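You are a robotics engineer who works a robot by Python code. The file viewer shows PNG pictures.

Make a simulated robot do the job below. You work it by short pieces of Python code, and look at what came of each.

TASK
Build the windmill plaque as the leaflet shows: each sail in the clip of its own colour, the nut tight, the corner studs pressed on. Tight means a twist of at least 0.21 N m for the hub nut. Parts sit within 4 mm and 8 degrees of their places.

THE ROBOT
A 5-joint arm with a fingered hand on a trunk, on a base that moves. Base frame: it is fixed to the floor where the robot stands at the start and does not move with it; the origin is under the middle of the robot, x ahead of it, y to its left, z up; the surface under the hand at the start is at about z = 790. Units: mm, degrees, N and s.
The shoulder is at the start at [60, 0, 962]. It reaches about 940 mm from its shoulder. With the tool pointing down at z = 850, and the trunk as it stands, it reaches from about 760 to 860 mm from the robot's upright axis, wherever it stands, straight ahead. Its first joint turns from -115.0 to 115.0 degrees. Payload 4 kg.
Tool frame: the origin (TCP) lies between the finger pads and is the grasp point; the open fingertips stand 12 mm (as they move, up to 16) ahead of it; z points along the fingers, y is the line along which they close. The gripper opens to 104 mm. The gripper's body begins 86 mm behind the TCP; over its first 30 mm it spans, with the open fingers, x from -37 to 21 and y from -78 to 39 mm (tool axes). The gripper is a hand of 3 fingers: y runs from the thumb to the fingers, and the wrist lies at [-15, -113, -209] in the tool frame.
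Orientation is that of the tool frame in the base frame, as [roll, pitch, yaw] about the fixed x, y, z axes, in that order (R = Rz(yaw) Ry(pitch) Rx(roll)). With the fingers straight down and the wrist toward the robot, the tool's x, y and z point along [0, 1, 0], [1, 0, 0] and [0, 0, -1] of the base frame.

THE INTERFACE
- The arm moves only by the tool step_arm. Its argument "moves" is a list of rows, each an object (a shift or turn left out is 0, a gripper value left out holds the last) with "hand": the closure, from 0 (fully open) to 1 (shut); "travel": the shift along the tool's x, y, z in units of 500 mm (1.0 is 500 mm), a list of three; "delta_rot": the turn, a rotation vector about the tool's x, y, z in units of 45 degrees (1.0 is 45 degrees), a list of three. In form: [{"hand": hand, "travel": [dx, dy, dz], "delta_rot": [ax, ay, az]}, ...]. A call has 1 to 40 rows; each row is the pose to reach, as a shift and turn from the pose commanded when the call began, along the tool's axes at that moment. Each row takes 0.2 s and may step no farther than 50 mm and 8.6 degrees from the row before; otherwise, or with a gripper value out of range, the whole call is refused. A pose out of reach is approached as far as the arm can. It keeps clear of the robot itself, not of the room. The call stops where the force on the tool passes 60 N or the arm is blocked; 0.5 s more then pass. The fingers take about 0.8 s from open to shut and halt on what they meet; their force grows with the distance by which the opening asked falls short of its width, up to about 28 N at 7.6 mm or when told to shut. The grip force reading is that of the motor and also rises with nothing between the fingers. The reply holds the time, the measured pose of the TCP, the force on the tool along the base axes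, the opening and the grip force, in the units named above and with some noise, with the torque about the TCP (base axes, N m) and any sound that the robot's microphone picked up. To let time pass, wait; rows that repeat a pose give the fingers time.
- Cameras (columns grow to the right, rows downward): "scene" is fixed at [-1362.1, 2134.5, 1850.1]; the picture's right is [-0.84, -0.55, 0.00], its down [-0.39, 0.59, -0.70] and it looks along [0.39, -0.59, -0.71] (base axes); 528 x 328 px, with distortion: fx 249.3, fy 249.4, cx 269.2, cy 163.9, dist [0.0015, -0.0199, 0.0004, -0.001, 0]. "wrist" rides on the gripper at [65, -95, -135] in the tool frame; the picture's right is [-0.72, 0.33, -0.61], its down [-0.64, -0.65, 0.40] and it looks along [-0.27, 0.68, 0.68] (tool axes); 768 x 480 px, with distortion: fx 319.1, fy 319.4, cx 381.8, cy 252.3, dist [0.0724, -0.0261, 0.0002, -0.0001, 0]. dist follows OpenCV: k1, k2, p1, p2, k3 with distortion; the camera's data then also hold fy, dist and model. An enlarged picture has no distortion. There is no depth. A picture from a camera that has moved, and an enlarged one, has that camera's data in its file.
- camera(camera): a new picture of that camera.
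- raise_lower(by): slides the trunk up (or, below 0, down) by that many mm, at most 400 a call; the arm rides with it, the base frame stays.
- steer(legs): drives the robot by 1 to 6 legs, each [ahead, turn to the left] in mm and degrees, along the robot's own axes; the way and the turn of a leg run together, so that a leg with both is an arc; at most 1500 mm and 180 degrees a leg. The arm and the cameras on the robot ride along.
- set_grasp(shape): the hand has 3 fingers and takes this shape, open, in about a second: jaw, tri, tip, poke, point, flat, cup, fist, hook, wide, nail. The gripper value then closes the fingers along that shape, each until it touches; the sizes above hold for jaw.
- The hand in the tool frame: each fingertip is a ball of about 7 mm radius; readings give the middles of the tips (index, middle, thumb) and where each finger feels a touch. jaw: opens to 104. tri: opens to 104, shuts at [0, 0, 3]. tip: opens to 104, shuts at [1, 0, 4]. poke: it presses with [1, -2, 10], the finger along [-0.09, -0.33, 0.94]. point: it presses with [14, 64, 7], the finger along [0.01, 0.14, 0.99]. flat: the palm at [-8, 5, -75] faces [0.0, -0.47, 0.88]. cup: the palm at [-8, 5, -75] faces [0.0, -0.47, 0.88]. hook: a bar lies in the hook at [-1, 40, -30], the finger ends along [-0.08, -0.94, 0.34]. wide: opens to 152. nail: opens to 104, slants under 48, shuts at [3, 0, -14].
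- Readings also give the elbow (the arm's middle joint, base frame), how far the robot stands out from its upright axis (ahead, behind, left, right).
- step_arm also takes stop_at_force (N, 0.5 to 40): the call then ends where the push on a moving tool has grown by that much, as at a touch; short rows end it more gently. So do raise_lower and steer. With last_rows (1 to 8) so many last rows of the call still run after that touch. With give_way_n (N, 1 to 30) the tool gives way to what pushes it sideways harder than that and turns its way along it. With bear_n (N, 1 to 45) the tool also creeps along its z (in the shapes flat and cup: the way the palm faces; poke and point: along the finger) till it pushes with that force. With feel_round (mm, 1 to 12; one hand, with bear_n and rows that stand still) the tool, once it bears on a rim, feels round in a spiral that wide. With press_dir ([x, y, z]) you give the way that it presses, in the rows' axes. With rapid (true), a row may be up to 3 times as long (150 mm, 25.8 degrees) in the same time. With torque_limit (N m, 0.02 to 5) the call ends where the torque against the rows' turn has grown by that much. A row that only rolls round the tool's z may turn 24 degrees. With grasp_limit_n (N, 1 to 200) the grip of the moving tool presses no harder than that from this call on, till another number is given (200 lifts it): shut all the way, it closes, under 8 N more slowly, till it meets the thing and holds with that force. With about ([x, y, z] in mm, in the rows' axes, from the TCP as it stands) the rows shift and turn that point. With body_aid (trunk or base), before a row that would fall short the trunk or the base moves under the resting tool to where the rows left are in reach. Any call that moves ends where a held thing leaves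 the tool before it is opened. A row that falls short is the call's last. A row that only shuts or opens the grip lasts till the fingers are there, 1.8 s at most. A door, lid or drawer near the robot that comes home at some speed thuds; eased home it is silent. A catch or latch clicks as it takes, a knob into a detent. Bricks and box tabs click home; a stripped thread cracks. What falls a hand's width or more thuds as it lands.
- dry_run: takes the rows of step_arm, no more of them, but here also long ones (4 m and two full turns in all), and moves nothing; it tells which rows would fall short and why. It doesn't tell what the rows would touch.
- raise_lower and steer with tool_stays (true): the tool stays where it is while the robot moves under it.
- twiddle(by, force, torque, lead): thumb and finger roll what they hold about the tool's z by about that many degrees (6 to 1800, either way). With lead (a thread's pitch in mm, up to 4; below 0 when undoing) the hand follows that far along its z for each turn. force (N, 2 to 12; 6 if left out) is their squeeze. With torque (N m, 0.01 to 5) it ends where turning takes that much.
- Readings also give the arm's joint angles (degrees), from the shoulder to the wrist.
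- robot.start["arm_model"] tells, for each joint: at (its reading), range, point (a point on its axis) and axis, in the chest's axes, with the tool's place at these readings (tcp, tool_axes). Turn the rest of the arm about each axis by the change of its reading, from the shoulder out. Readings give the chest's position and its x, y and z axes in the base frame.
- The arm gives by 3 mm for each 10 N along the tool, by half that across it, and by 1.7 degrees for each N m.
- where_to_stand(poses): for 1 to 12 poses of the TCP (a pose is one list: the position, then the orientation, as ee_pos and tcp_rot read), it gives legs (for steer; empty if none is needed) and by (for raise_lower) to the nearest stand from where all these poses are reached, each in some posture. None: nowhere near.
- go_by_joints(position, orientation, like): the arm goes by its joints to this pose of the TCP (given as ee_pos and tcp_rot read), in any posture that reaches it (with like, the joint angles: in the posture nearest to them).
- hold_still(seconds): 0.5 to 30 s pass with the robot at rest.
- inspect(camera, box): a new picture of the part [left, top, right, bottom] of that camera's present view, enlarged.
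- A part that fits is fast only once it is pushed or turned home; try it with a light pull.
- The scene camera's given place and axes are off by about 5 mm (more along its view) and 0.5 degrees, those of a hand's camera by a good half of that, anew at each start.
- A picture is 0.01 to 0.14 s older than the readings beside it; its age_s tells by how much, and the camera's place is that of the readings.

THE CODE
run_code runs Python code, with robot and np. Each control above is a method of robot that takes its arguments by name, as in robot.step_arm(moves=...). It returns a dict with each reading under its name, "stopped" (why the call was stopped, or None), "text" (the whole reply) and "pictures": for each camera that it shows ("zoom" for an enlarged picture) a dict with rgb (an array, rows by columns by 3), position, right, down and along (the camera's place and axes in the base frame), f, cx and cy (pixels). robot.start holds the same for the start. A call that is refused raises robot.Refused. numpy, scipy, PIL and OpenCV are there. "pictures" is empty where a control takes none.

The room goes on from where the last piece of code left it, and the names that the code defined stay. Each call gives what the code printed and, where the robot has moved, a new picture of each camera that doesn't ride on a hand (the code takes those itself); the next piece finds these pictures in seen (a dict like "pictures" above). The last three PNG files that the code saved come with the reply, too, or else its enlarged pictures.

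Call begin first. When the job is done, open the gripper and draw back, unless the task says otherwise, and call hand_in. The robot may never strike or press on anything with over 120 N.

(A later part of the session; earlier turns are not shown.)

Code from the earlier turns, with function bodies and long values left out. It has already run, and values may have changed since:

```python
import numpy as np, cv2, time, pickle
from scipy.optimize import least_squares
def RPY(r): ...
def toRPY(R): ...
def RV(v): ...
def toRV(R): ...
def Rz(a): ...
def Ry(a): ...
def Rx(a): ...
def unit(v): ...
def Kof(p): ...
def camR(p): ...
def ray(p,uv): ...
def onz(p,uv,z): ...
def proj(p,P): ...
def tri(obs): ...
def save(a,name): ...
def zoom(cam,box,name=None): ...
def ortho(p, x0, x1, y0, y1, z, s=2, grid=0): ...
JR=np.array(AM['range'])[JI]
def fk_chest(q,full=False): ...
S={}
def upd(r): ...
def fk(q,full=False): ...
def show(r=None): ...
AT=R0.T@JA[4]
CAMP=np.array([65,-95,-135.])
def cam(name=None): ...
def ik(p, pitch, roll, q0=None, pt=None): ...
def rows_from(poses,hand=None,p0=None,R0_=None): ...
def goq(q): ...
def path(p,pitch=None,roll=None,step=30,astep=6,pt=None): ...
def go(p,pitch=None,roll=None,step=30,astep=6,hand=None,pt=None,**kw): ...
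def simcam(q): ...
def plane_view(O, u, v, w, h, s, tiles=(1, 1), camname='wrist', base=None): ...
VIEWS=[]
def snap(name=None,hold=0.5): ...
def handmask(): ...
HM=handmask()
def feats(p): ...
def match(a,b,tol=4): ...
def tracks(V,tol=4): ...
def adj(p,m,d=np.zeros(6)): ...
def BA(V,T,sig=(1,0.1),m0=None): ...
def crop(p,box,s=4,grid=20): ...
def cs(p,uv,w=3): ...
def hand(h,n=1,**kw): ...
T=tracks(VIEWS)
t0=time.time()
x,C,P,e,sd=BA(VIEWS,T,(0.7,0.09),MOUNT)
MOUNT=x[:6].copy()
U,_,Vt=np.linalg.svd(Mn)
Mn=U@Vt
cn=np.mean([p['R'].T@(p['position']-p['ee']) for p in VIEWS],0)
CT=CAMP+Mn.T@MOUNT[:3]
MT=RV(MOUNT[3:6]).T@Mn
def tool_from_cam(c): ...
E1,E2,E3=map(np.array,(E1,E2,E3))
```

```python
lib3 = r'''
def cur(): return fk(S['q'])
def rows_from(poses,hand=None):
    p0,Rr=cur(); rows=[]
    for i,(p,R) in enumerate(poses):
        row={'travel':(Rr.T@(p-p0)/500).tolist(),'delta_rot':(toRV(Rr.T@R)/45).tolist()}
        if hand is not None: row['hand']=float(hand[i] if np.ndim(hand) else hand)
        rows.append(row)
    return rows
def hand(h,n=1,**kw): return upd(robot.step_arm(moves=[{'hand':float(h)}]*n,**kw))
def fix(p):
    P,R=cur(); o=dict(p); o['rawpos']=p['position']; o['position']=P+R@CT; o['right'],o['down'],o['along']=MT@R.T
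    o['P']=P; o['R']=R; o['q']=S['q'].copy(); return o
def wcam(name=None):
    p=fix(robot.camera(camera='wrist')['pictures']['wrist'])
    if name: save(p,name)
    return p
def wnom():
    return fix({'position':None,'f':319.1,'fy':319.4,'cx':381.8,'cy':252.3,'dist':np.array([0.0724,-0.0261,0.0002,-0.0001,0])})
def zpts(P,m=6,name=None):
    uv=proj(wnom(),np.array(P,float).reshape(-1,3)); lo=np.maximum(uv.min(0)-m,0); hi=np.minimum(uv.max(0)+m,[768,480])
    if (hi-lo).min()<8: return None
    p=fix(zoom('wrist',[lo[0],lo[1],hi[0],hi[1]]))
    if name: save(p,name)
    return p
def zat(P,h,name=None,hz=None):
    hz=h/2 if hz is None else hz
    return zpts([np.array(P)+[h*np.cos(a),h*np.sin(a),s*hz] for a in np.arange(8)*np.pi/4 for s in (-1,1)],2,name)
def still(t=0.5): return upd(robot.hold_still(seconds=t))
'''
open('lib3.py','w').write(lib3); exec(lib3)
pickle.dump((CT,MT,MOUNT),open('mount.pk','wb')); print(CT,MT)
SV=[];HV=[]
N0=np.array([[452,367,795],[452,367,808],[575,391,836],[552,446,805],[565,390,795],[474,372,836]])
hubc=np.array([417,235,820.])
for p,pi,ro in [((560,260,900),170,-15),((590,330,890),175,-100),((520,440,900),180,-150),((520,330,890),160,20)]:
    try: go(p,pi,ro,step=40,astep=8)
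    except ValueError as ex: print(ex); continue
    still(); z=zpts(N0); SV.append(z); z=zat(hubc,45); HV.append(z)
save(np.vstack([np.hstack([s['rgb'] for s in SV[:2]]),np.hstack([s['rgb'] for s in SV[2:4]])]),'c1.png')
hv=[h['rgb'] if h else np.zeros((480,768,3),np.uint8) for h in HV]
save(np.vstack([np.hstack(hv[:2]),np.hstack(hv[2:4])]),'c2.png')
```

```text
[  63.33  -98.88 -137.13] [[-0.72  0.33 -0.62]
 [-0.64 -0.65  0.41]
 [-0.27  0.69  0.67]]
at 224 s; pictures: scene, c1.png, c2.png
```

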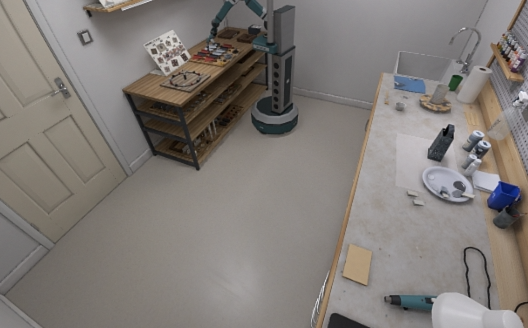

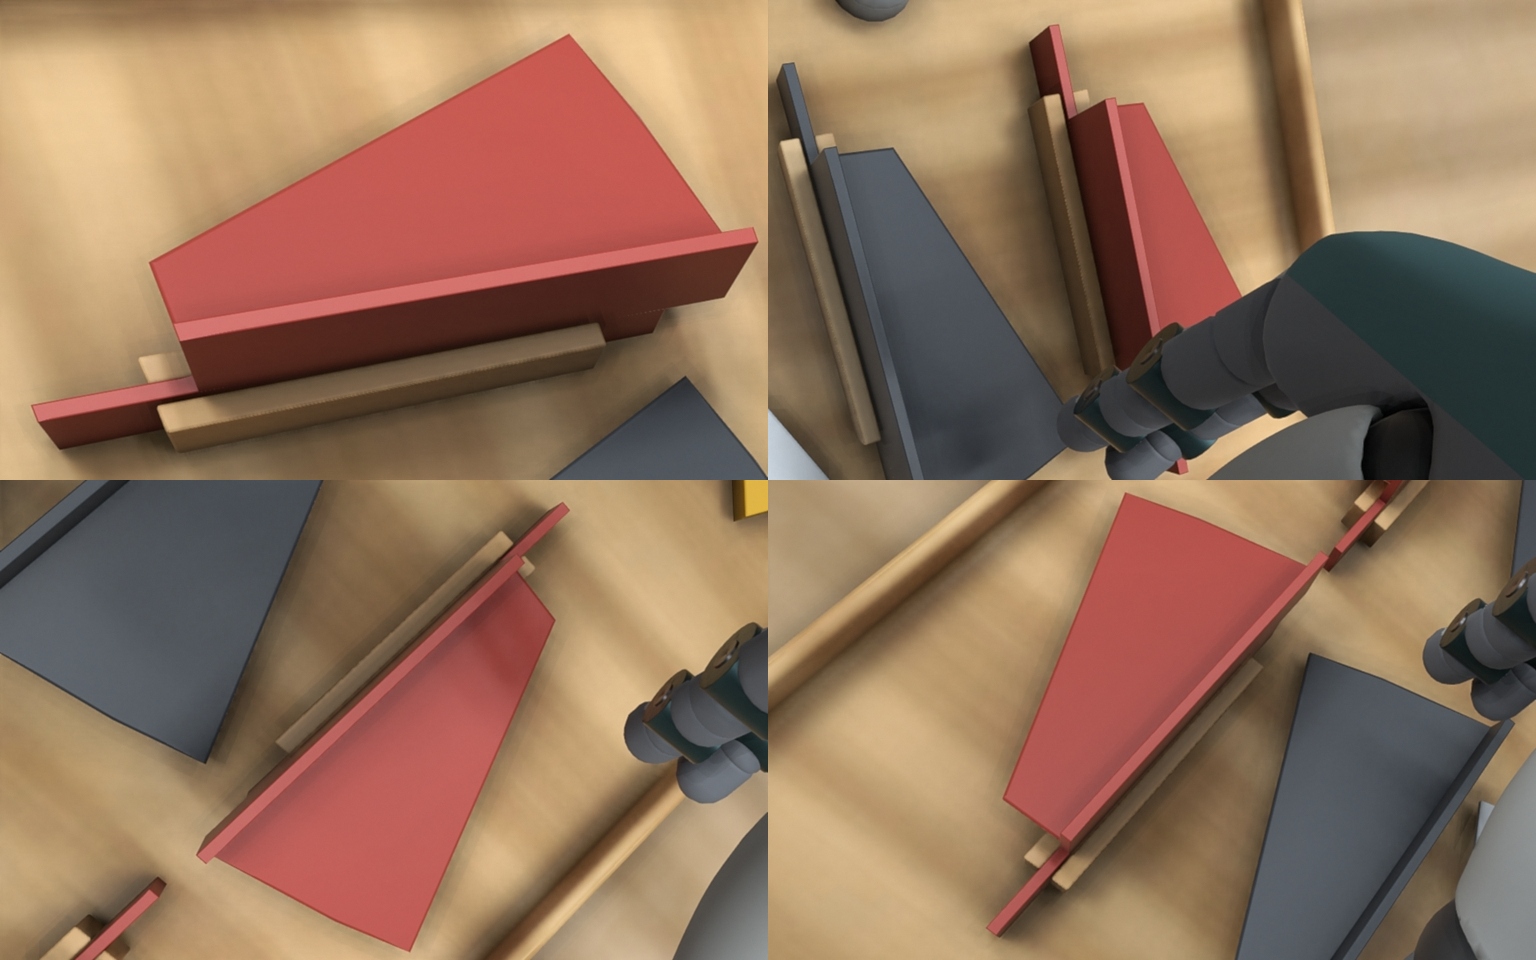

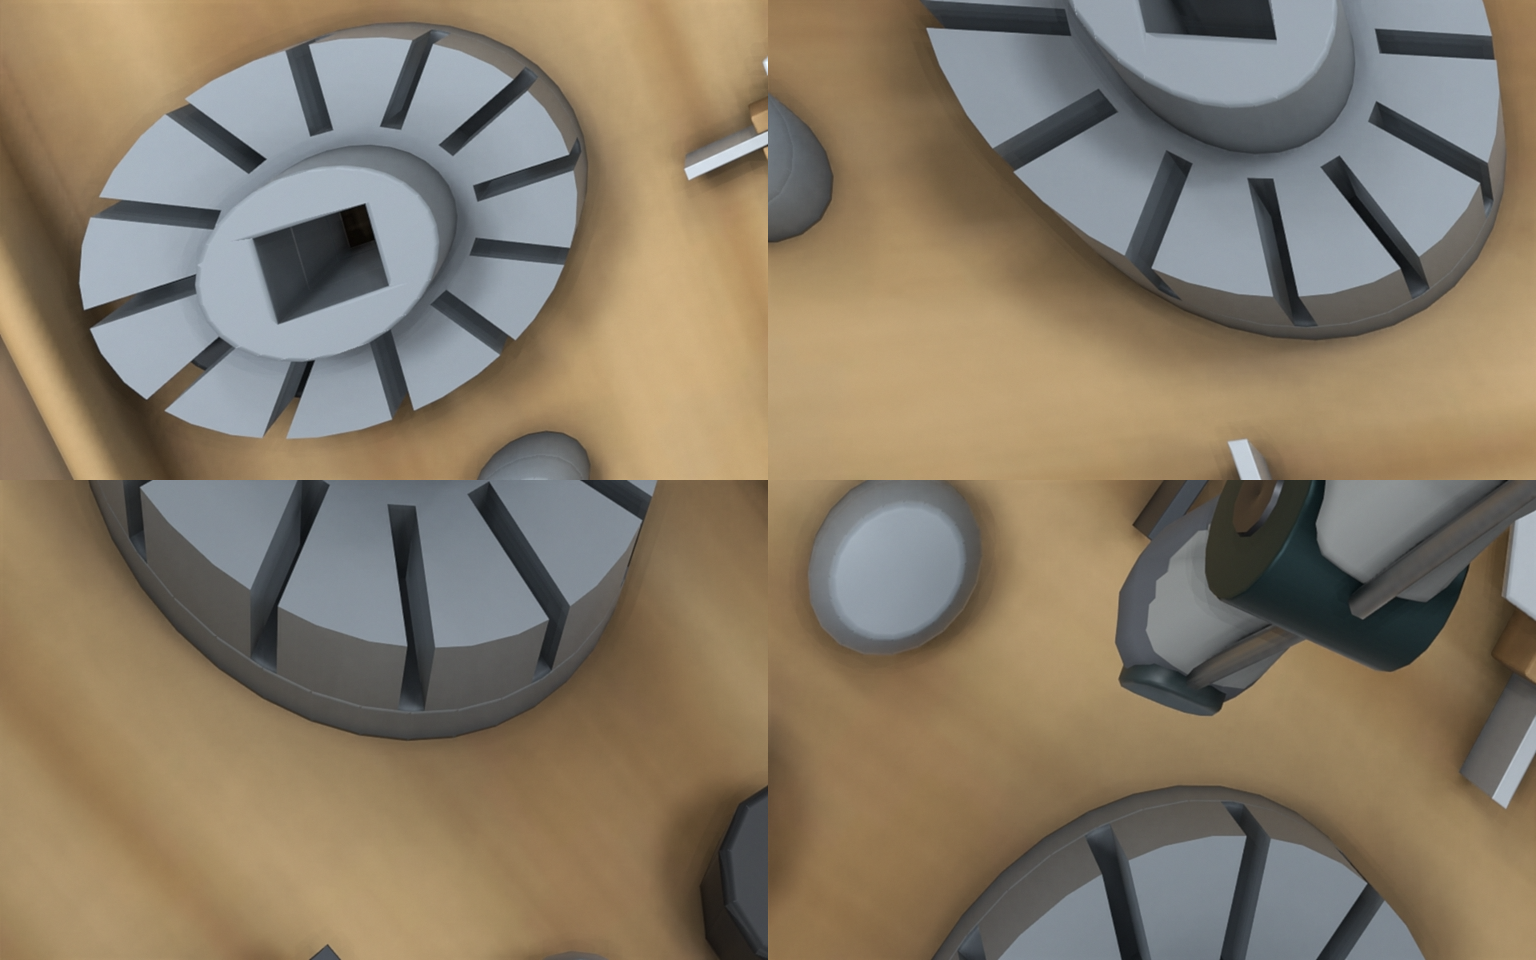

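```python
pts={'A':[(0,(569,35)),(2,(410,471)),(3,(358,13))],'B':[(0,(150,263)),(1,(375,103)),(2,(555,141)),(3,(236,319))],
'ROl':[(0,(753,228)),(2,(206,383)),(3,(551,72))],'ROr':[(0,(757,241)),(2,(197,375)),(3,(560,77))],
'RIl':[(0,(173,324)),(1,(347,98)),(2,(524,81)),(3,(292,356))],'RIr':[(0,(179,339)),(1,(338,100)),(2,(517,74)),(3,(302,363))],
'Tl':[(0,(32,406)),(1,(291,25)),(2,(570,29)),(3,(219,449))],'Tr':[(0,(38,421)),(1,(281,26)),(2,(562,23)),(3,(230,457))],
'Tb':[(0,(59,449)),(1,(261,43))],'J':[(0,(198,391)),(1,(301,119))],'Am':[(0,(645,122)),(2,(312,432)),(3,(435,39))]}
Q={k:tri([(SV[i],uv) for i,uv in v]) for k,v in pts.items()}
l=Q['ROl'][0]+Q['ROr'][0]-Q['Tl'][0]-Q['Tr'][0]; hd=np.degrees(np.arctan2(l[1],l[0])); Rs=Rz(hd); O=(Q['Tl'][0]+Q['Tr'][0])/2; O[2]=0
print(hd,O)
for k,(P,e) in Q.items(): print(k,Rs.T@(P-O),e)
def onplane(p,uv,O,n):
    v=ray(p,uv)[0]; o=p['position']; return o+v*((O-o)@n)/(v@n)
for k,uv in {'ov':(724,297),'notch':(664,309),'bot':(653,333),'tb':(59,449),'J':(198,391),'RO':(757,241)}.items(): print(k,Rs.T@(onplane(SV[0],uv,O-1.5*Rs[:,1],Rs[:,1])-O))
print('holder',Rs.T@(tri([(SV[0],(158,407)),(SV[1],(290,95)),(SV[3],(283,401))])[0]-O))
print('blade/web',[Rs.T@(onplane(SV[i],uv,O+1.5*Rs[:,1],Rs[:,1])-O) for i,uv in [(2,(214,378)),(3,(538,86))]])
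```

```text
11.984412001335128 [454.89 367.96   0.  ]
A [113.61  56.15 805.14] [0.07 0.24 0.18]
B [ 24.8   19.14 818.14] [0.04 0.28 0.36 0.55]
ROl [125.23   1.39 834.94] [0.31 0.07 0.25]
ROr [124.97  -1.39 836.06] [0.05 0.16 0.11]
RIl [ 24.4    2.17 836.12] [0.14 0.57 0.15 0.62]
RIr [ 24.47  -0.34 836.11] [0.16 0.55 0.29 0.72]
Tl [ -0.02   1.39 813.19] [0.09 0.56 0.35 0.47]
Tr [  0.02  -1.39 812.89] [0.22 0.3  0.48 0.84]
Tb [ -0.35  -0.96 794.77] [0.2 0.2]
J [ 24.42  -0.81 811.26] [0.2 0.2]
Am [119.97  31.72 814.45] [1.14 3.11 2.  ]
ov [126.71  -1.5  806.08]
notch [112.97  -1.5  806.17]
bot [114.    -1.5  790.82]
tb [ -0.36  -1.5  796.09]
J [ 24.29  -1.5  813.01]
RO [124.9   -1.5  836.23]
holder [ 17.3   -2.41 811.02]
blade/web [array([121.34,   1.5 , 845.29]), array([119.83,   1.5 , 833.12])]
at 224 s; pictures: none, as the robot has not moved
```

```python
lib4 = r'''
from scipy.spatial import ConvexHull
from scipy.ndimage import map_coordinates, gaussian_filter
def hull(V):
    e=ConvexHull(np.array(V,float)).equations
    return np.unique(e.round(6),axis=0)
def box(x0,x1,y0,y1,z0,z1): return np.array([[x,y,z] for x in (x0,x1) for y in (y0,y1) for z in (z0,z1)],float)
def loop(P,closed=True):
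    P=[np.array(a,float) for a in P]; return [(P[i],P[(i+1)%len(P)]) for i in range(len(P) if closed else len(P)-1)]
def circ(r,z,n=48,c=(0,0),a0=0): return [[c[0]+r*np.cos(a),c[1]+r*np.sin(a),z] for a in np.radians(a0)+np.arange(n)*2*np.pi/n]
def xf(m,R,t):
    return {'E':np.array(m['E'])@R.T+t,'V':[np.array(v)@R.T+t for v in m['V']]}
def join(*ms): return {'E':np.concatenate([np.array(m['E']).reshape(-1,2,3) for m in ms]),'V':sum([list(m['V']) for m in ms],[])}
def blocked(P,o,H,eps=0.25):
    D=o-P; L=np.linalg.norm(D,axis=1); D=D/L[:,None]; out=np.zeros(len(P),bool)
    for h in H:
        a=P@h[:,:3].T+h[:,3]+eps; b=D@h[:,:3].T
        with np.errstate(divide='ignore',invalid='ignore'): t=-a/b
        t0=np.where(b<0,t,-np.inf).max(1); t1=np.where(b>0,t,np.inf).min(1)
        out|=(np.maximum(t0,0)<np.minimum(t1,L))
    return out
MASK={'m':None}
def masked(p,P):
    m=p.get('mask')
    if m is None: return np.zeros(len(P),bool)
    w=dict(p); w.update({'f':319.1,'fy':319.4,'cx':381.8,'cy':252.3,'dist':np.array([0.0724,-0.0261,0.0002,-0.0001,0])})
    uv=proj(w,P).round().astype(int); return m[uv[:,1].clip(0,479),uv[:,0].clip(0,767)]==0
def samples(m,p,H,ds=1.5,marg=0.6):
    E=np.array(m['E']); L=np.linalg.norm(E[:,1]-E[:,0],axis=1); I=[];T=[]
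    for i,l in enumerate(L):
        n=max(1,int(l/ds)); I+=[i]*n; T+=list(((np.arange(n)+.5)/n*(l-2*marg)+marg)/l) if l>2*marg else [0.5]*n
    I=np.array(I);T=np.array(T); P=E[I,0]+(E[I,1]-E[I,0])*T[:,None]
    uv=proj(p,P); h,w=p['rgb'].shape[:2]
    Q=(P-p['position'])@camR(p).T
    ok=(uv[:,0]>4)&(uv[:,0]<w-5)&(uv[:,1]>4)&(uv[:,1]<h-5)&(Q[:,2]>20)&(np.hypot(Q[:,0],Q[:,1])<1.6*Q[:,2])
    I,T,P,uv=I[ok],T[ok],P[ok],uv[ok]
    if len(I)==0: return I,T,P,uv,uv,T
    ok=~blocked(P,p['position'],H)&~masked(p,P); I,T,P,uv=I[ok],T[ok],P[ok],uv[ok]
    if len(I)==0: return I,T,P,uv,uv,T
    d=(E[I,1]-E[I,0])/L[I][:,None]; t=proj(p,P+0.1*d)-uv; tl=np.linalg.norm(t,axis=1)
    sc=p['f']/((P-p['position'])@camR(p)[2]); ok=tl>0.025*sc
    t=t/np.maximum(tl,1e-9)[:,None]
    return I[ok],T[ok],P[ok],uv[ok],np.c_[-t[:,1],t[:,0]][ok],sc[ok]
def pimg(p):
    if 'g' not in p: p['g']=gaussian_filter(np.sqrt(p['rgb'].astype(np.float32))*16,(0.7,0.7,0))
    return p['g']
def search(p,uv,nn,wpx,thr=2.0):
    g=pimg(p); W=int(np.ceil(wpx.max()))+2; s=np.arange(-W,W+.1,0.5); tt=np.c_[nn[:,1],-nn[:,0]]
    prof=0
    for k in (-2,0,2):
        X=uv[:,None,:]+nn[:,None,:]*s[None,:,None]+k*tt[:,None,:]
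        prof=prof+cv2.remap(g,X[...,0].astype(np.float32),X[...,1].astype(np.float32),cv2.INTER_LINEAR,borderMode=cv2.BORDER_REPLICATE)/3
    G=np.linalg.norm(prof[:,2:]-prof[:,:-2],axis=2); s=s[1:-1]
    pk=np.zeros_like(G,bool); pk[:,1:-1]=(G[:,1:-1]>=G[:,:-2])&(G[:,1:-1]>G[:,2:])
    sco=np.where(pk&(np.abs(s)[None]<=wpx[:,None])&(G>thr),np.minimum(G,15)**0.7*np.exp(-1.0*(s[None]/wpx[:,None])**2),0)
    j=sco.argmax(1).clip(1,len(s)-2); r=np.arange(len(j)); a,b,c=G[r,j-1],G[r,j],G[r,j+1]
    den=a-2*b+c; off=np.where(den<-1e-6,0.5*(a-c)/np.minimum(den,-1e-6),0).clip(-1,1)
    return s[j]+0.5*off,sco[r,j]>0,b
def efit(fun,x0,views,sig,ws=(2,1.2,0.7,0.5),occ=(),ds=1.5,thr=2.0,camfree=None,verbose=False):
    # fun(x)-> model in the world; sig: prior sigmas; camfree: sigma of each view's own shift (mm)
    x0=np.array(x0,float); n=len(x0); nv=len(views); sig=np.array(sig,float)
    if camfree: x0=np.r_[x0,np.zeros(3*nv)]; sig=np.r_[sig,[camfree]*(3*nv)]
    x=x0.copy(); HO=[hull(v) for v in occ]
    for p in views: pimg(p)
    def vw(x,i):
        if not camfree: return views[i]
        o=dict(views[i]); o['position']=o['position']+x[n+3*i:n+3*i+3]; return o
    for w in ws:
        m=fun(x[:n]); H=[hull(v) for v in m['V']]+HO; D=[]; tot=0
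        for i in range(nv):
            p=vw(x,i); I,T,P,uv,nn,sc=samples(m,p,H,ds); tot+=len(I)
            if len(I)==0: continue
            d,ok,g=search(p,uv,nn,np.maximum(w*sc,1.5),thr)
            if ok.sum(): D.append((i,I[ok],T[ok],(uv+nn*d[:,None])[ok],nn[ok],sc[ok],np.sqrt(np.minimum(g[ok],10)/10)))
        def raw(x):
            E=np.array(fun(x[:n])['E'])
            return np.concatenate([((proj(vw(x,i),E[I,0]+(E[I,1]-E[I,0])*T[:,None])-u)*nn).sum(1)/sc for i,I,T,u,nn,sc,g in D])
        gw=np.concatenate([d[6] for d in D]); c=max(w*0.25,0.1)
        for it in range(2):
            e=raw(x); J=np.array([(raw(x+np.eye(len(x))[k]*0.01)-e)/0.01 for k in range(len(x))]).T; dx=np.zeros(len(x))
            for it2 in range(8):
                r=e+J@dx; W=gw**2/(1+(r/(c if it+it2>0 else 3*c))**2)/0.4**2
                A=J.T@(J*W[:,None])+np.diag(1/sig**2); dx=np.linalg.solve(A,-J.T@(W*e)-(x-x0)/sig**2)
            x=x+dx
        e=raw(x)
        if verbose: print(w,x,len(e),tot,np.median(np.abs(e)))
    info={'n':len(e),'tot':tot,'med':round(float(np.median(np.abs(e))),3),'in':round(float((np.abs(e)<0.25).sum()/max(tot,1)),2),'sd':np.sqrt(np.diag(np.linalg.inv(A)))[:n],'views':[vw(x,i) for i in range(nv)],'dc':x[n:].reshape(-1,3)}
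    return x[:n],info
def draw(p,m,occ=(),col=(0,255,0),im=None,ds=1.0):
    im=p['rgb'].copy() if im is None else im
    I,T,P,uv,nn,sc=samples(m,p,[hull(v) for v in list(m['V'])+list(occ)],ds)
    for u in uv: cv2.circle(im,(int(round(u[0])),int(round(u[1]))),1 if sc.mean()>4 else 0,col,-1)
    return im
def sheet(ims,name,cols=2):
    ims=[i['rgb'] if isinstance(i,dict) else i for i in ims]
    h=max(i.shape[0] for i in ims); w=max(i.shape[1] for i in ims); cols=min(cols,len(ims))
    out=np.zeros((h*((len(ims)+cols-1)//cols),w*cols,3),np.uint8)
    for k,i in enumerate(ims): out[k//cols*h:k//cols*h+i.shape[0],k%cols*w:k%cols*w+i.shape[1]]=i
    save(out,name)
def sail_model(g):
    t,lt,ht,H,L,lb,ho,hb,sl,lB,nB,lA,nA,lM,nM,lW=g; t=t/2
    prof=[(0,0),(0,ht),(lt,ht),(lt,H),(L,H),(L,ho),(lb,ho),(lb,0)]
    E=loop([(a,t,b) for a,b in prof])+loop([(a,-t,b) for a,b in prof])+[(np.array([a,t,b]),np.array([a,-t,b])) for a,b in prof]
    bl=[(a,b,hb-np.tan(np.radians(sl))*b) for a,b in [(lt,t),(lB,nB),(lA,nA),(lM,nM),(lW,t)]]
    E+=loop(bl,False)
    return {'E':np.array(E,float),'V':[box(0,lb,-t,t,0,ht),box(lt,L,-t,t,ho,H),np.r_[np.array(bl),np.array(bl)-[0,0,1.2]]]}
'''
open('lib4.py','w').write(lib4); exec(lib4)
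for p in SV+HV:
    if p: p['mask']=HM
g0=[3,24.5,18.3,41.5,125,113.5,14,30.1,19.3,24.8,18.7,113.6,55.8,121,29,125]
hold=[box(17,100,-7,-2,0,16.5)@Rs.T+O+[0,0,794.5],box(17,100,2,7,0,16.5)@Rs.T+O+[0,0,794.5]]
f=lambda x: xf(sail_model(x[4:]),Rz(x[3]),x[:3])
xs,inf=efit(f,[454.9,368,794.5,12]+g0,SV,[2]*4+[1]*16,occ=hold,camfree=0.5,ws=(2,1.5,1,0.7,0.5,0.4))
print(xs,inf['n'],inf['med'],inf['in'],inf['sd'],inf['dc'])
sheet([draw(p,f(xs),hold) for p in inf['views']],'c1.png')
```

```text
[454.53 368.42 794.57  11.57   2.77  24.83  17.29  42.8  125.4  113.34  13.25  30.86  19.35  24.9   18.8  113.69  56.64 120.51  29.27 125.05] 1212 0.073 0.8 [0.29 0.28 0.78 0.04 0.05 0.12 0.36 0.34 0.43 0.41 0.62 0.45 0.48 0.16 0.12 0.35 0.22 0.4  0.93 0.39] [[ 0.16  0.18 -0.19]
 [-0.12  0.1   0.12]
 [ 0.04 -0.05 -0.4 ]
 [-0.05 -0.25  0.46]]
at 224 s; pictures: c1.png
```

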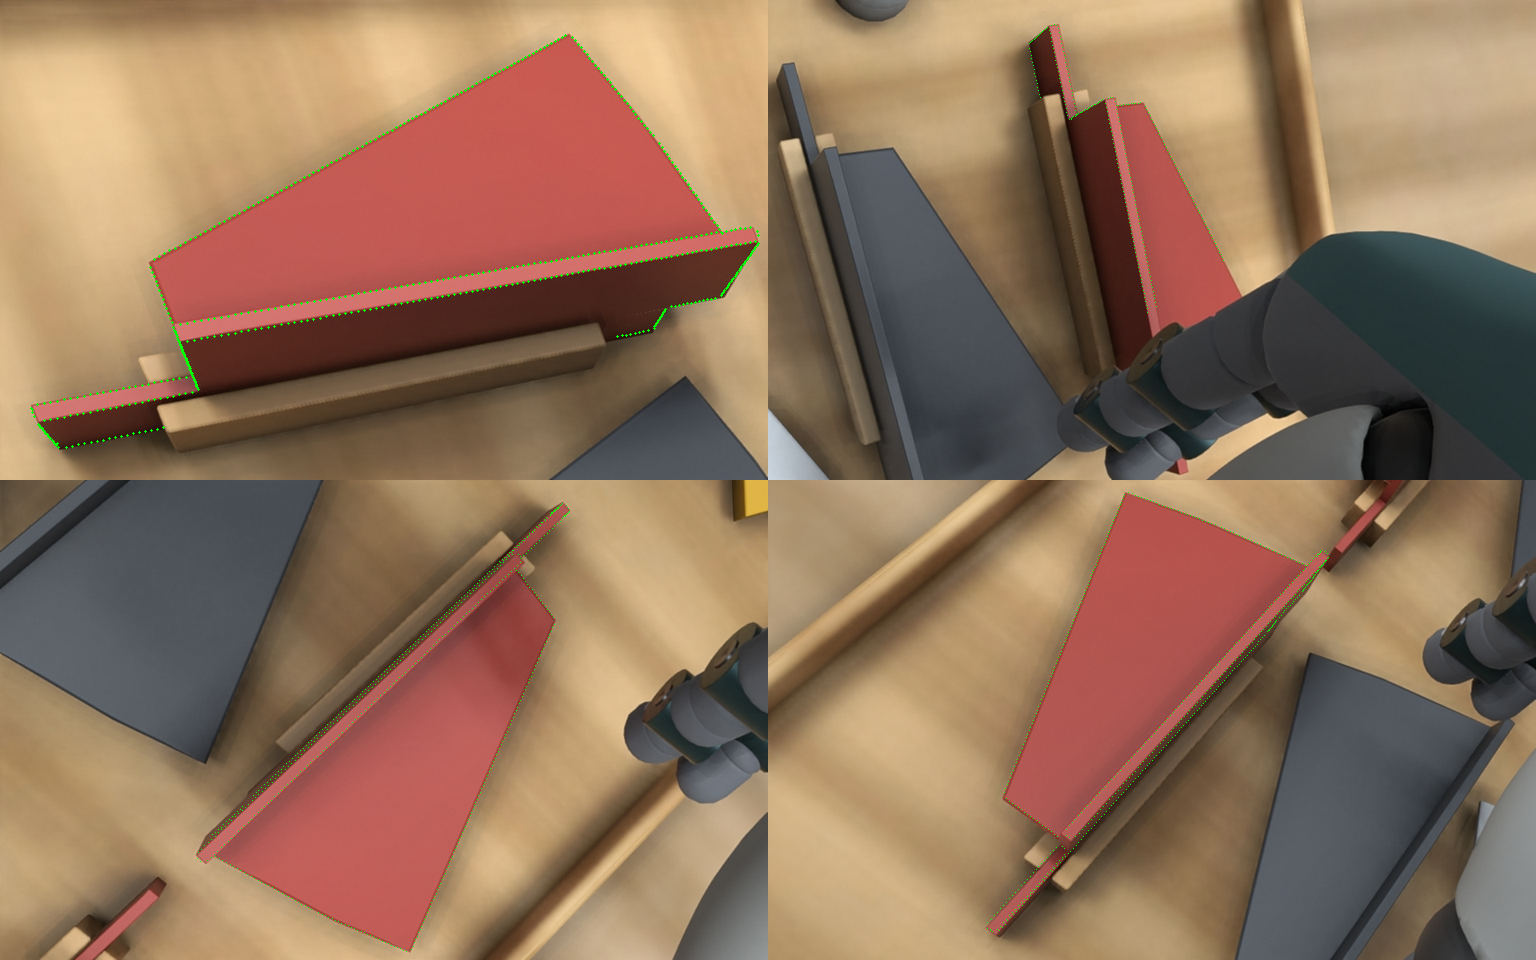

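```python
GS=xs[4:].copy()
for p,pi,ro in [((470,150,920),180,-10),((400,290,920),180,-150),((480,240,920),178,-70)]:
    go(p,pi,ro,step=40,astep=8); still(); z=zat(hubc,48); z['mask']=HM; HV.append(z)
def hub_model(g):
    R,h,rb,hb,a,ri,w,h0=g; E=[]; w=w/2
    for k in range(12):
        M=Rz(30*k); xo=np.sqrt(R*R-w*w)
        E+=loop(np.array([[xo,w,h],[ri,w,h],[ri,-w,h],[xo,-w,h]])@M.T,False)
        E+=[(M@[xo,s*w,h],M@[xo,s*w*0.85,h0]) for s in (-1,1)]
        a0=np.arcsin(w/R); E+=loop(np.array([[R*np.cos(t),R*np.sin(t),h] for t in np.linspace(a0,np.pi/6-a0,4)])@M.T,False)
    E+=loop(circ(rb,hb,32))+loop(circ(R,0,36))+loop([[a,a,hb],[-a,a,hb],[-a,-a,hb],[a,-a,hb]])
    return {'E':np.array(E,float),'V':[np.array(circ(R,0,24)+circ(R,h,24)),np.array(circ(rb,h,16)+circ(rb,hb,16))]}
print(tri([(HV[0],(367,204)),(HV[1],(379,32))]),tri([(HV[0],(388,285)),(HV[1],(508,40))]))
sheet(HV[4:],'c1.png')
```

```text
(array([424.28, 232.14, 821.12]), array([7.92, 7.92])) (array([448.79, 247.69, 887.35]), array([5.69, 5.69]))
at 239 s; pictures: scene, c1.png
```

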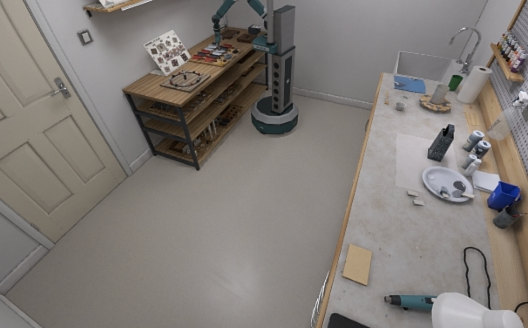

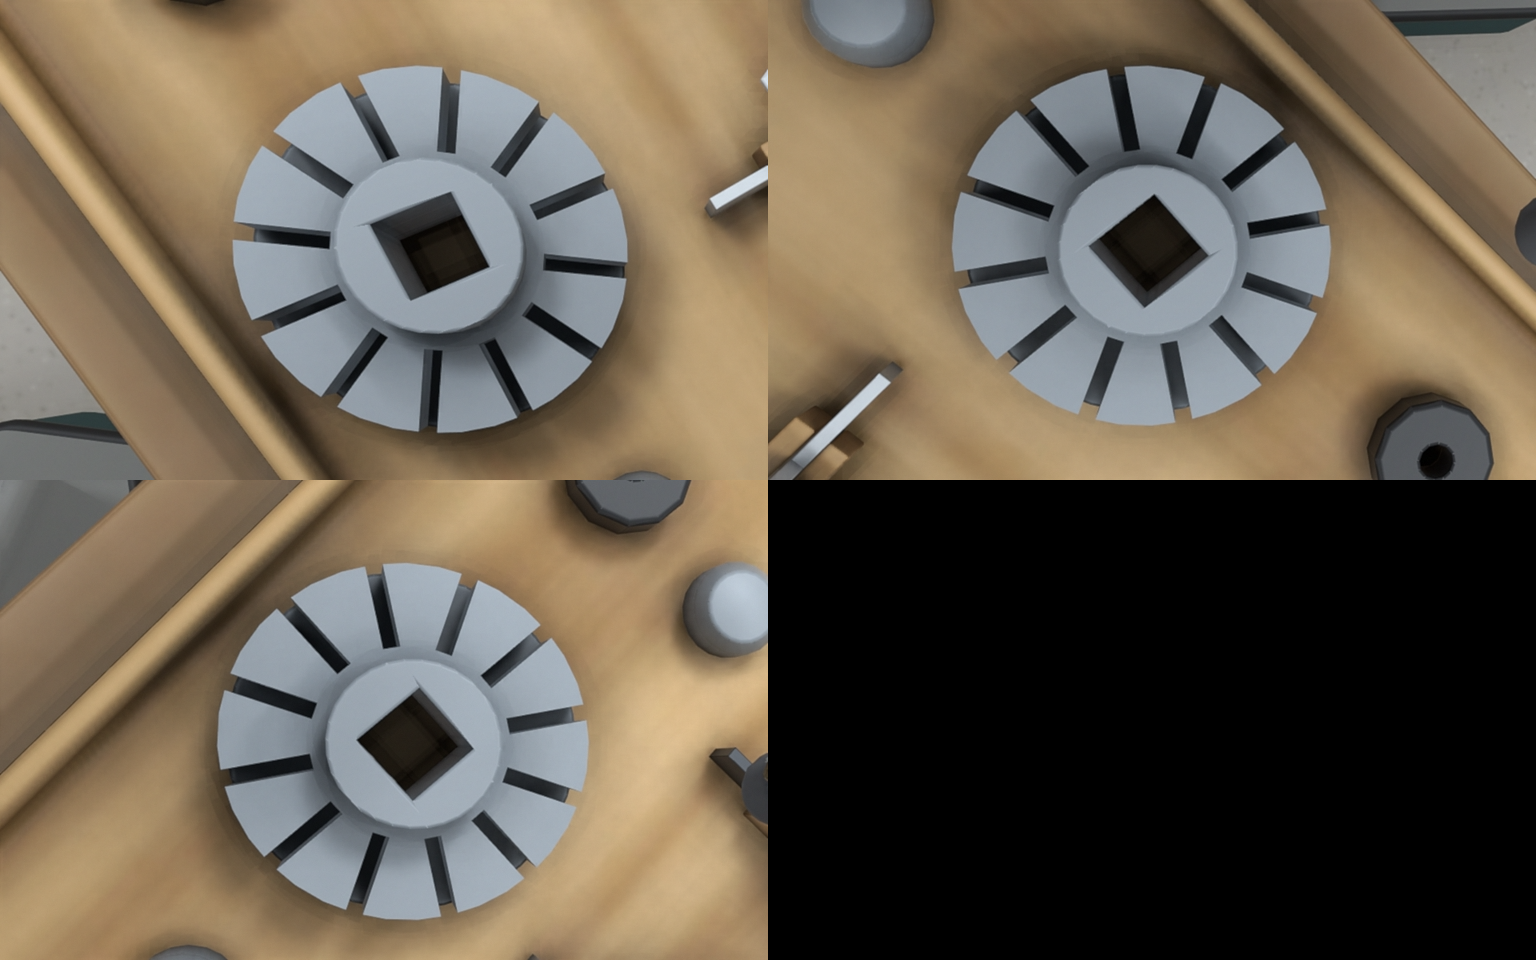

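```python
a=tri([(HV[0],(367,204)),(HV[4],(452,192))]); b=tri([(HV[0],(277,324)),(HV[4],(411,300))]); c=tri([(HV[0],(388,285)),(HV[4],(489,267))]); print(a,b,c)
d=tri([(HV[0],(188,99)),(HV[4],(273,132))]); print(d)
cen=(a[0]+b[0])/2; dd=c[0]-b[0]; yaw=np.degrees(np.arctan2(dd[1],dd[0])); print(cen,yaw,np.linalg.norm(dd),np.linalg.norm((d[0]-cen)[:2]))
fh=lambda x: xf(hub_model(x[4:]),Rz(x[3]),x[:3])
xh,inf=efit(fh,[cen[0],cen[1],794.5,yaw,39,d[0][2]-794.5,17,cen[2]-794.5,8.5,20,3.8,8],[h for h in HV if h],[2]*4+[2]*8,camfree=0.5,ws=(2.5,2,1.5,1,0.7,0.5,0.4))
print(xh,inf['n'],inf['med'],inf['in'],inf['sd'],inf['dc'])
sheet([draw(p,fh(xh)) for p in [inf['views'][i] for i in (0,2,4,5)]],'c1.png')
```

```text
(array([430.11, 244.23, 838.64]), array([0.23, 0.23])) (array([414.59, 226.28, 838.58]), array([0.38, 0.38])) (array([431.16, 227.73, 838.07]), array([0.32, 0.32]))
(array([400.95, 268.66, 821.99]), array([0.01, 0.01]))
[422.35 235.26 838.61] 4.98783751062272 16.641951855162464 39.66774522891418
[421.64 235.05 797.03   5.11  39.97  24.04  17.91  39.89   8.44  21.67   3.67   6.93] 3196 0.036 0.94 [0.22 0.22 0.65 0.02 0.09 0.14 0.05 0.2  0.04 0.06 0.02 1.92] [[ 0.23 -0.08  0.03]
 [ 0.04 -0.1   0.09]
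 [ 0.4  -0.05  0.23]
 [ 0.23  0.13  0.08]
 [-0.66 -0.32 -0.48]
 [ 0.27  0.48  0.08]
 [-0.46 -0.04 -0.18]]
at 239 s; pictures: c1.png
```

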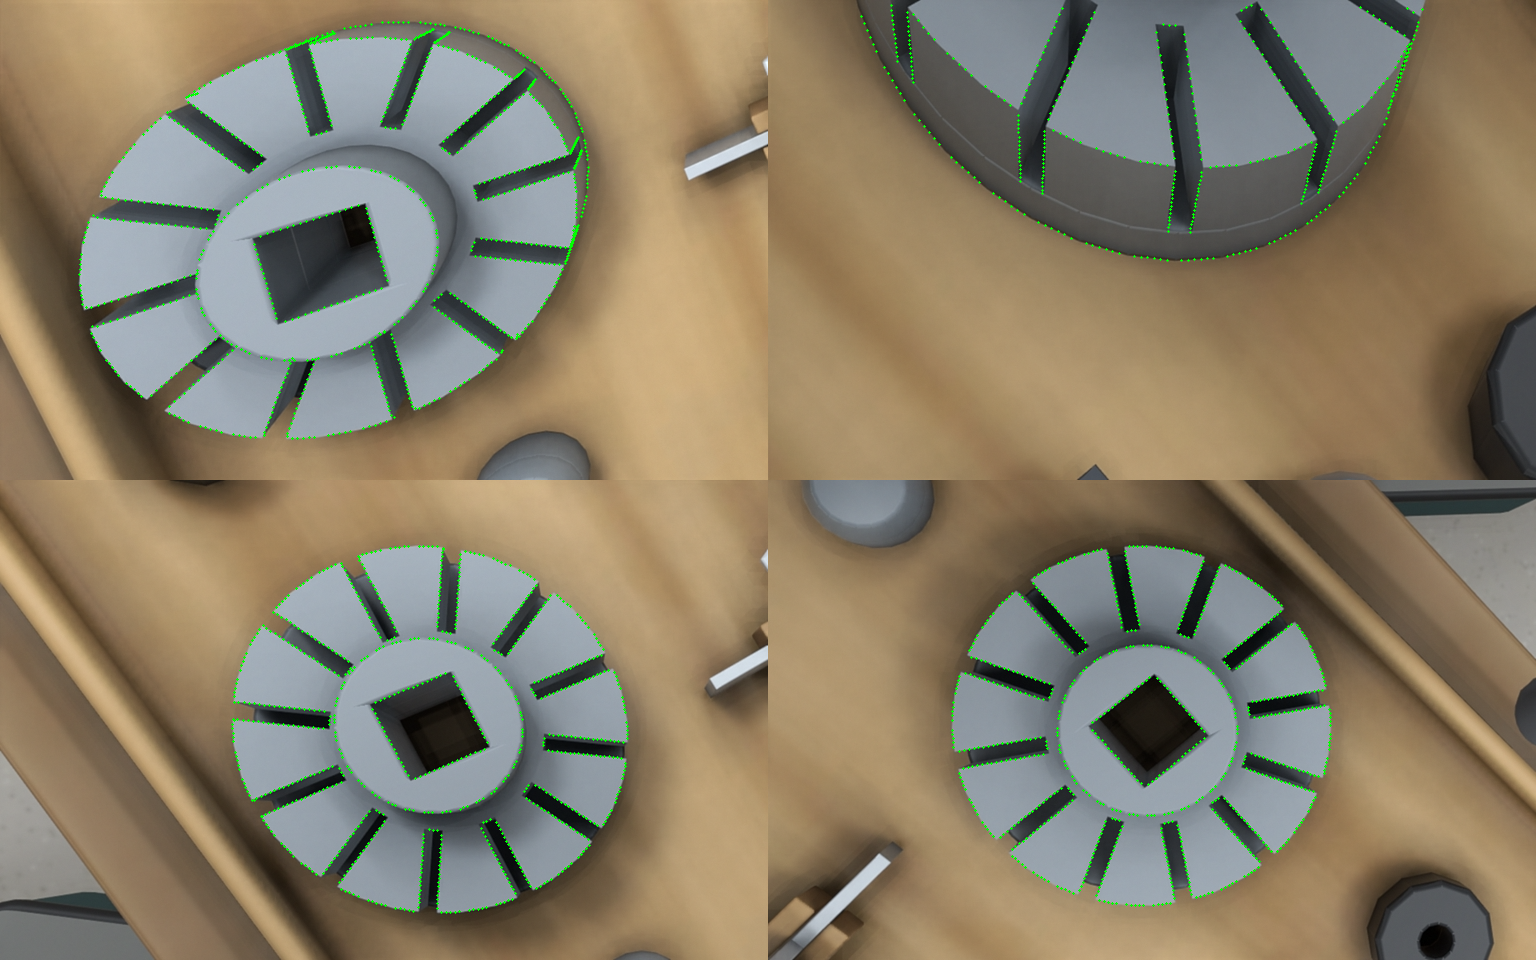

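```python
GH=xh[4:].copy(); HUB0=xh[:4].copy()
lib5 = r'''
def ikR(p,R,pt=None,W=None,q0=None):
    # exact place of the tool point pt, orientation as near to R as the five joints allow; W weighs the error (base axes)
    p=np.array(p,float); pt=np.zeros(3) if pt is None else np.array(pt,float); W=np.eye(3) if W is None else np.array(W,float)
    if W.ndim==1: W=np.diag(W)
    def f(q):
        P,Rq=fk(q); return np.r_[(P+Rq@pt-p)*30,W@toRV(Rq@R.T)]
    s=least_squares(f,S['q'] if q0 is None else q0,xtol=1e-10)
    q=s.x; err=toRV(fk(q)[1]@R.T)
    ok=np.linalg.norm(s.fun[:3])<3 and np.all(q>=JR[:,0]) and np.all(q<=JR[:,1])
    return q,ok,err
def pr(q): return q[1]+q[2]+q[3],q[4]
_q=least_squares(lambda x: fk_chest([0,20,80,x[0]-100,x[1]])[1][:2,2],[143,0]).x
PD,RD=_q
_q=least_squares(lambda x: (fk_chest([0,20,80,x[0]-100,0])[1]@AT)[0],[180.]).x
PV=_q[0]
def goQ(q,pt=None,**kw):
    ptv=np.zeros(3) if pt is None else np.array(pt,float); P,R=fk(q); a,b=pr(q)
    return go(P+R@ptv,a,b,pt=pt,**kw)
def heading(q=None):
    q=S['q'] if q is None else q
    return np.degrees(np.arctan2(S['cR'][1,0],S['cR'][0,0]))-q[0]
def ang(a,m=360): return (a+m/2)%m-m/2
def yawof(R): return np.degrees(np.arctan2(R[1,0],R[0,0]))
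def clos(w): return 1-w/104.
def tips():
    P,R=cur(); return np.array(S['r']['fingertips'])@R.T+P
'''
open('lib5.py','w').write(lib5); exec(lib5); print(PD,RD,PV)
upd(robot.set_grasp(shape='tri'))
go((421.6,235,900),PD,RD,hand=clos(56)); still(); show(); print(cur()[0],S['r']['fingertips'])
w=wcam()
im=w['rgb'].copy()
for t in tips():
    u=proj(w,t); rr=7*319/np.linalg.norm(t-w['position']); cv2.circle(im,(int(u[0]),int(u[1])),int(rr),(0,255,0),1)
z=zpts(tips(),25); im2=z['rgb'].copy()
for t in tips():
    u=proj(z,t); rr=7*z['f']/((t-z['position'])@z['along']); cv2.circle(im2,(int(u[0]),int(u[1])),int(rr),(0,255,0),1)
sheet([draw(w,fh(xh),im=im),im2],'c1.png')
```

```text
143.00506428383378 -0.015075968519504613 180.00564141462564
t 246.5 pos [419.5, 234.8, 900.9] rot [-180.0, -0.1, 120.8] F [-0.3, -1.1, -0.1] T [0.03, -0.02, -0.02] w 56.2 gf 0.0 q [-31.0, 18.5, 138.5, -13.9, 0.2] base [-0.4, -4.1, 0.2] chestz 1111.5 STOP: None
    mean force: [0.49, 0.04, 0.19]
[420.85 234.95 900.38] [[8.0, 34.2, 4.4], [-8.6, 36.3, 4.0], [-0.1, -35.9, 3.1]]
at 246 s; pictures: scene, c1.png
```

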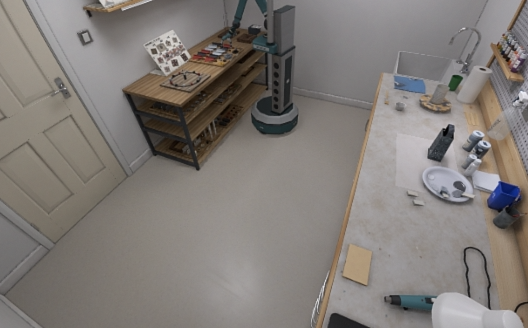

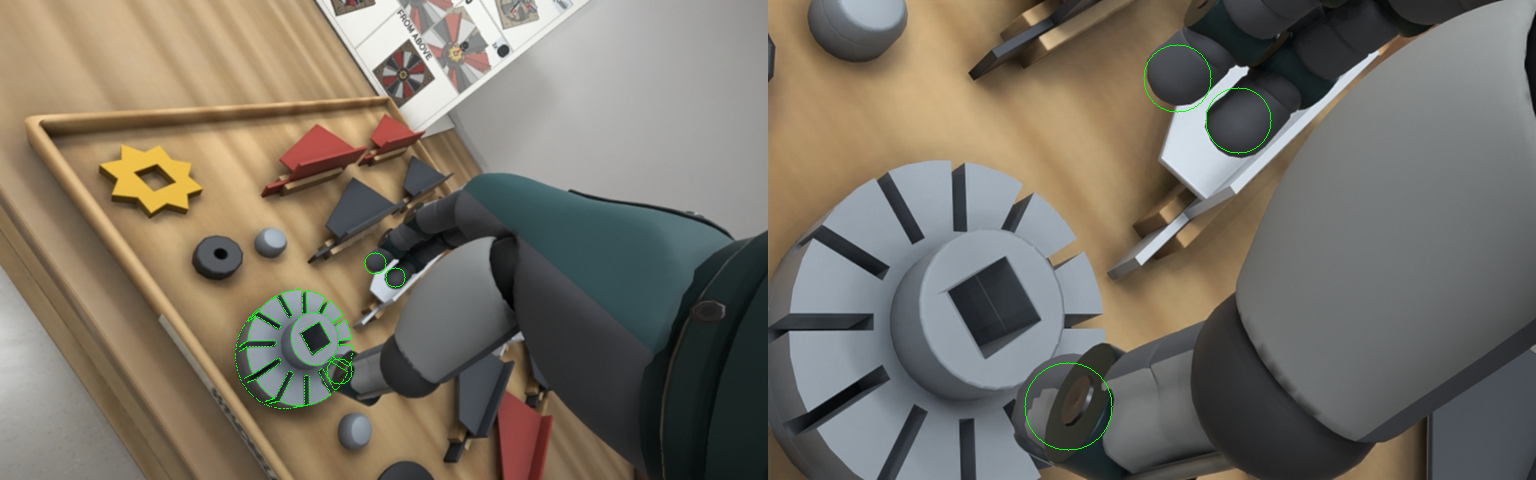

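```python
HUBM=hub_model(GH)
def fit4(model,x0,views,sig=(3,3,3,3),**kw):
    return efit(lambda x: xf(model,Rz(x[3]),x[:3]),x0,views,sig,**kw)
def rel(d,dR=None,n=1,**kw):
    # a shift d (base axes) of the TCP, the joints' pitch and roll kept
    P,R=cur(); a,b=pr(S['q']); q,ok=ik(P+np.array(d,float),a,b,S['q'])
    return upd(robot.step_arm(moves=rows_from([fk(q)]*n),**kw))
def camshift():
    z=zat(HUB0[:3]+[0,0,25],45); z['mask']=HM
    z2=dict(z); z2['position']=REF['position']; z2['right'],z2['down'],z2['along']=REF['right'],REF['down'],REF['along']
    x,i=fit4(HUBM,LAST[0],[z2],ws=(2.5,1.5,0.7,0.4)); LAST[0]=x; return x,i
REF=wnom(); LAST=[HUB0.copy()]
x0,i=camshift(); print(x0,i['med'],i['in'],i['sd'])
for d in [(0.3,0,0),(0.3,0,0),(0.3,0,0),(0,0.5,0),(0,0.5,0),(-1,0,0),(0,-1,0),(0,0,-1),(2,0,0),(-2,0,0),(0,0,0),(0,0,0)]:
    Pa=cur()[0]; rel(d); still(); x1,i=camshift(); print(d,'seen',x0[:3]-x1[:3],'dyaw',round(x0[3]-x1[3],2),'fk',cur()[0]-Pa,S['q']); x0=x1
```

```text
[421.19 234.49 796.83   5.05] 0.046 0.92 [0.09 0.03 0.19 0.05]
(0.3, 0, 0) seen [ 0.6  -0.82 -0.09] dyaw -0.02 fk [ 1.22 -0.27  0.49] [-30.9  18.5 138.4 -13.9   0. ]
(0.3, 0, 0) seen [-0.01  0.02  0.01] dyaw -0.0 fk [0. 0. 0.] [-30.9  18.5 138.4 -13.9   0. ]
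(0.3, 0, 0) seen [ 0.   -0.01 -0.  ] dyaw 0.0 fk [0. 0. 0.] [-30.9  18.5 138.4 -13.9   0. ]
(0, 0.5, 0) seen [ 0.01 -0.   -0.01] dyaw -0.0 fk [0. 0. 0.] [-30.9  18.5 138.4 -13.9   0. ]
(0, 0.5, 0) seen [ 0.83  0.74 -0.12] dyaw 0.02 fk [ 0.91  0.62 -0.49] [-30.9  18.7 138.2 -13.9   0.1]
(-1, 0, 0) seen [-0.84 -0.42 -0.07] dyaw -0.0 fk [-1.34  0.07 -0.05] [-31.   18.6 138.4 -14.    0.1]
(0, -1, 0) seen [-0.   -0.01 -0.02] dyaw -0.0 fk [0. 0. 0.] [-31.   18.6 138.4 -14.    0.1]
(0, 0, -1) seen [ 0.58 -0.72 -1.08] dyaw -0.02 fk [ 0.82 -1.35 -1.14] [-30.8  18.8 138.4 -14.2   0. ]
(2, 0, 0) seen [ 2.21  0.35 -0.14] dyaw -0.02 fk [2.28 0.33 0.1 ] [-30.7  19.  138.  -14.   -0.1]
(-2, 0, 0) seen [-2.22  0.05 -0.08] dyaw 0.03 fk [-3.01  0.13 -0.83] [-30.9  18.9 138.4 -14.2   0. ]
(0, 0, 0) seen [-0.01 -0.03 -0.  ] dyaw -0.0 fk [0. 0. 0.] [-30.9  18.9 138.4 -14.2   0. ]
(0, 0, 0) seen [-0.01 -0.   -0.01] dyaw 0.01 fk [0. 0. 0.] [-30.9  18.9 138.4 -14.2   0. ]
at 257 s; pictures: scene, 281_zoom.png, 284_zoom.png, 287_zoom.png
```

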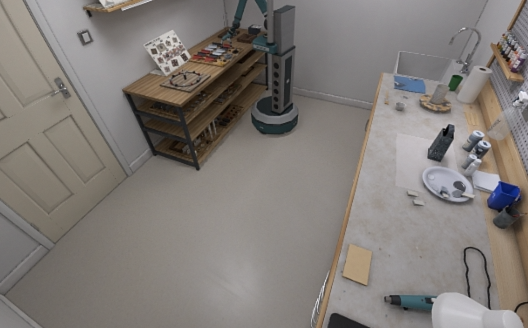

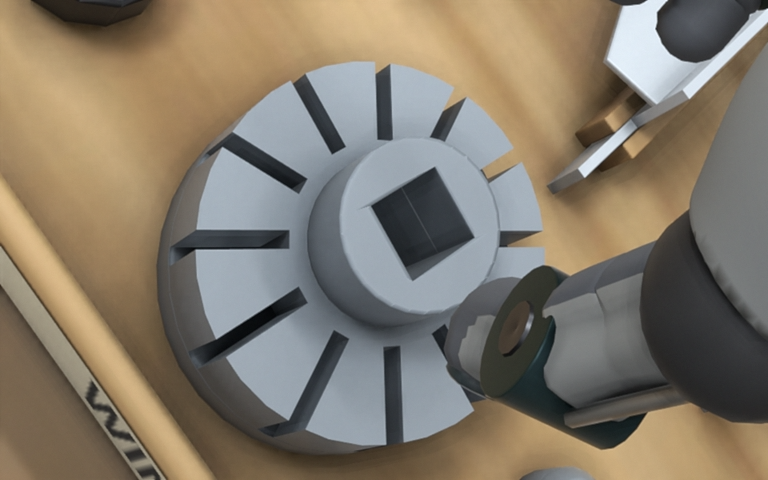

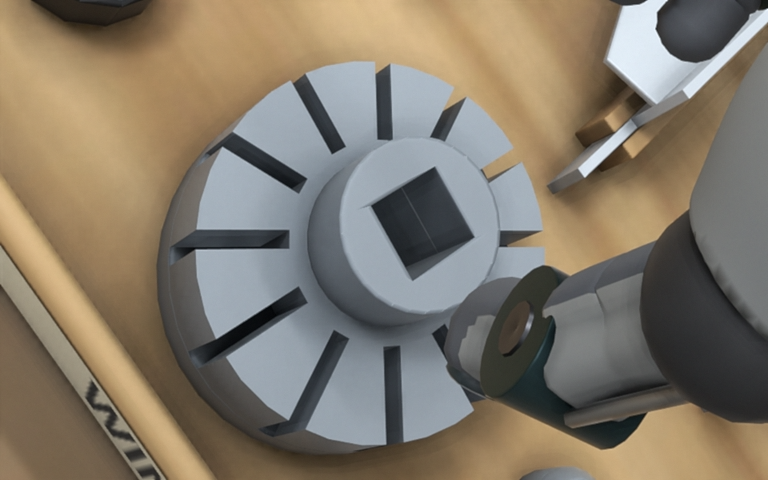

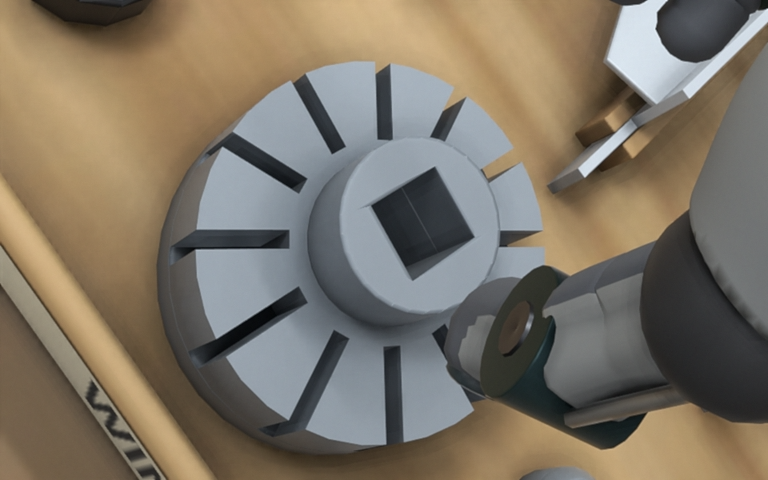

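```python
def tz(dz,dx=0,dy=0,n=1,**kw):
    return upd(robot.step_arm(moves=[{'travel':[dx/500*(i+1)/n,dy/500*(i+1)/n,dz/500*(i+1)/n]} for i in range(n)],**kw))
Rr=cur()[1]
def test(seq,**kw):
    global x0
    for d in seq:
        LAST[0]=LAST[0].copy(); LAST[0][:3]-=Rr@np.array(d,float)
        tz(d[2],d[0],d[1],**kw); x1,i=camshift(); print(d,'err',Rr.T@(x0[:3]-x1[:3])-d,round(x0[3]-x1[3],2),i['in']); x0=x1
test([(0,0,3),(0,0,3),(0,0,3),(0,0,-3),(0,0,-3),(0,0,-3),(0,0,3),(0,0,-3),(0,0,3),(0,0,-3)])
print('stop_at_force'); test([(0,0,3),(0,0,3),(0,0,-3),(0,0,-3)],stop_at_force=5)
print('lateral'); test([(0.5,0,2),(0.5,0,-2),(-0.5,0,2),(-0.5,0,-2),(0,0.5,2),(0,0.5,-2),(0,-0.5,2),(0,-0.5,-2)])
save(np.zeros((8,8,3),np.uint8),'x.png')
```

```text
(0, 0, 3) err [1.22 0.06 0.42] 0.04 0.91
(0, 0, 3) err [-0.29 -0.33 -0.44] -0.02 0.91
(0, 0, 3) err [-0.49  0.06  0.41] -0.01 0.9
(0, 0, -3) err [-0.11  0.18  0.13] -0.0 0.9
(0, 0, -3) err [ 0.27 -0.16 -0.31] 0.0 0.9
(0, 0, -3) err [-0.93  0.19  0.01] -0.03 0.91
(0, 0, 3) err [ 0.13 -0.63  0.58] 0.01 0.91
(0, 0, -3) err [ 0.28  0.82 -0.54] 0.01 0.9
(0, 0, 3) err [ 0.31 -0.09 -0.31] 0.01 0.89
(0, 0, -3) err [ 0.09 -1.12 -0.24] -0.01 0.91
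stop_at_force
(0, 0, 3) err [ 0.13  0.45 -0.37] 0.02 0.9
(0, 0, 3) err [ 0.21 -0.16  0.2 ] 0.01 0.9
(0, 0, -3) err [0.1  0.09 0.55] -0.01 0.9
(0, 0, -3) err [-0.55  0.13 -0.45] -0.0 0.91
lateral
(0.5, 0, 2) err [0.49 0.17 0.  ] 0.03 0.91
(0.5, 0, -2) err [-0.46 -0.24 -0.04] -0.01 0.91
(-0.5, 0, 2) err [0.64 0.37 0.28] 0.02 0.9
(-0.5, 0, -2) err [-0.47  0.16 -0.08] -0.04 0.91
(0, 0.5, 2) err [ 0.14 -0.54  0.3 ] 0.02 0.9
(0, 0.5, -2) err [ 0.24  0.4  -0.25] -0.0 0.9
(0, -0.5, 2) err [ 0.14  0.34 -0.98] 0.0 0.91
(0, -0.5, -2) err [ 0.14 -0.44  0.64] 0.0 0.9
at 269 s; pictures: scene, x.png
```

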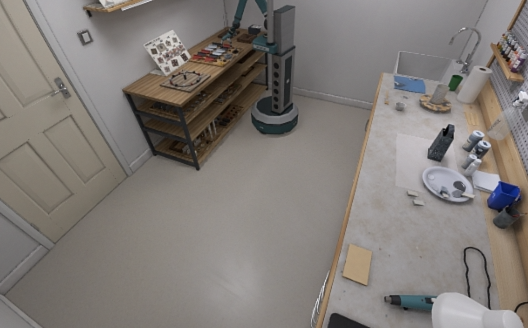

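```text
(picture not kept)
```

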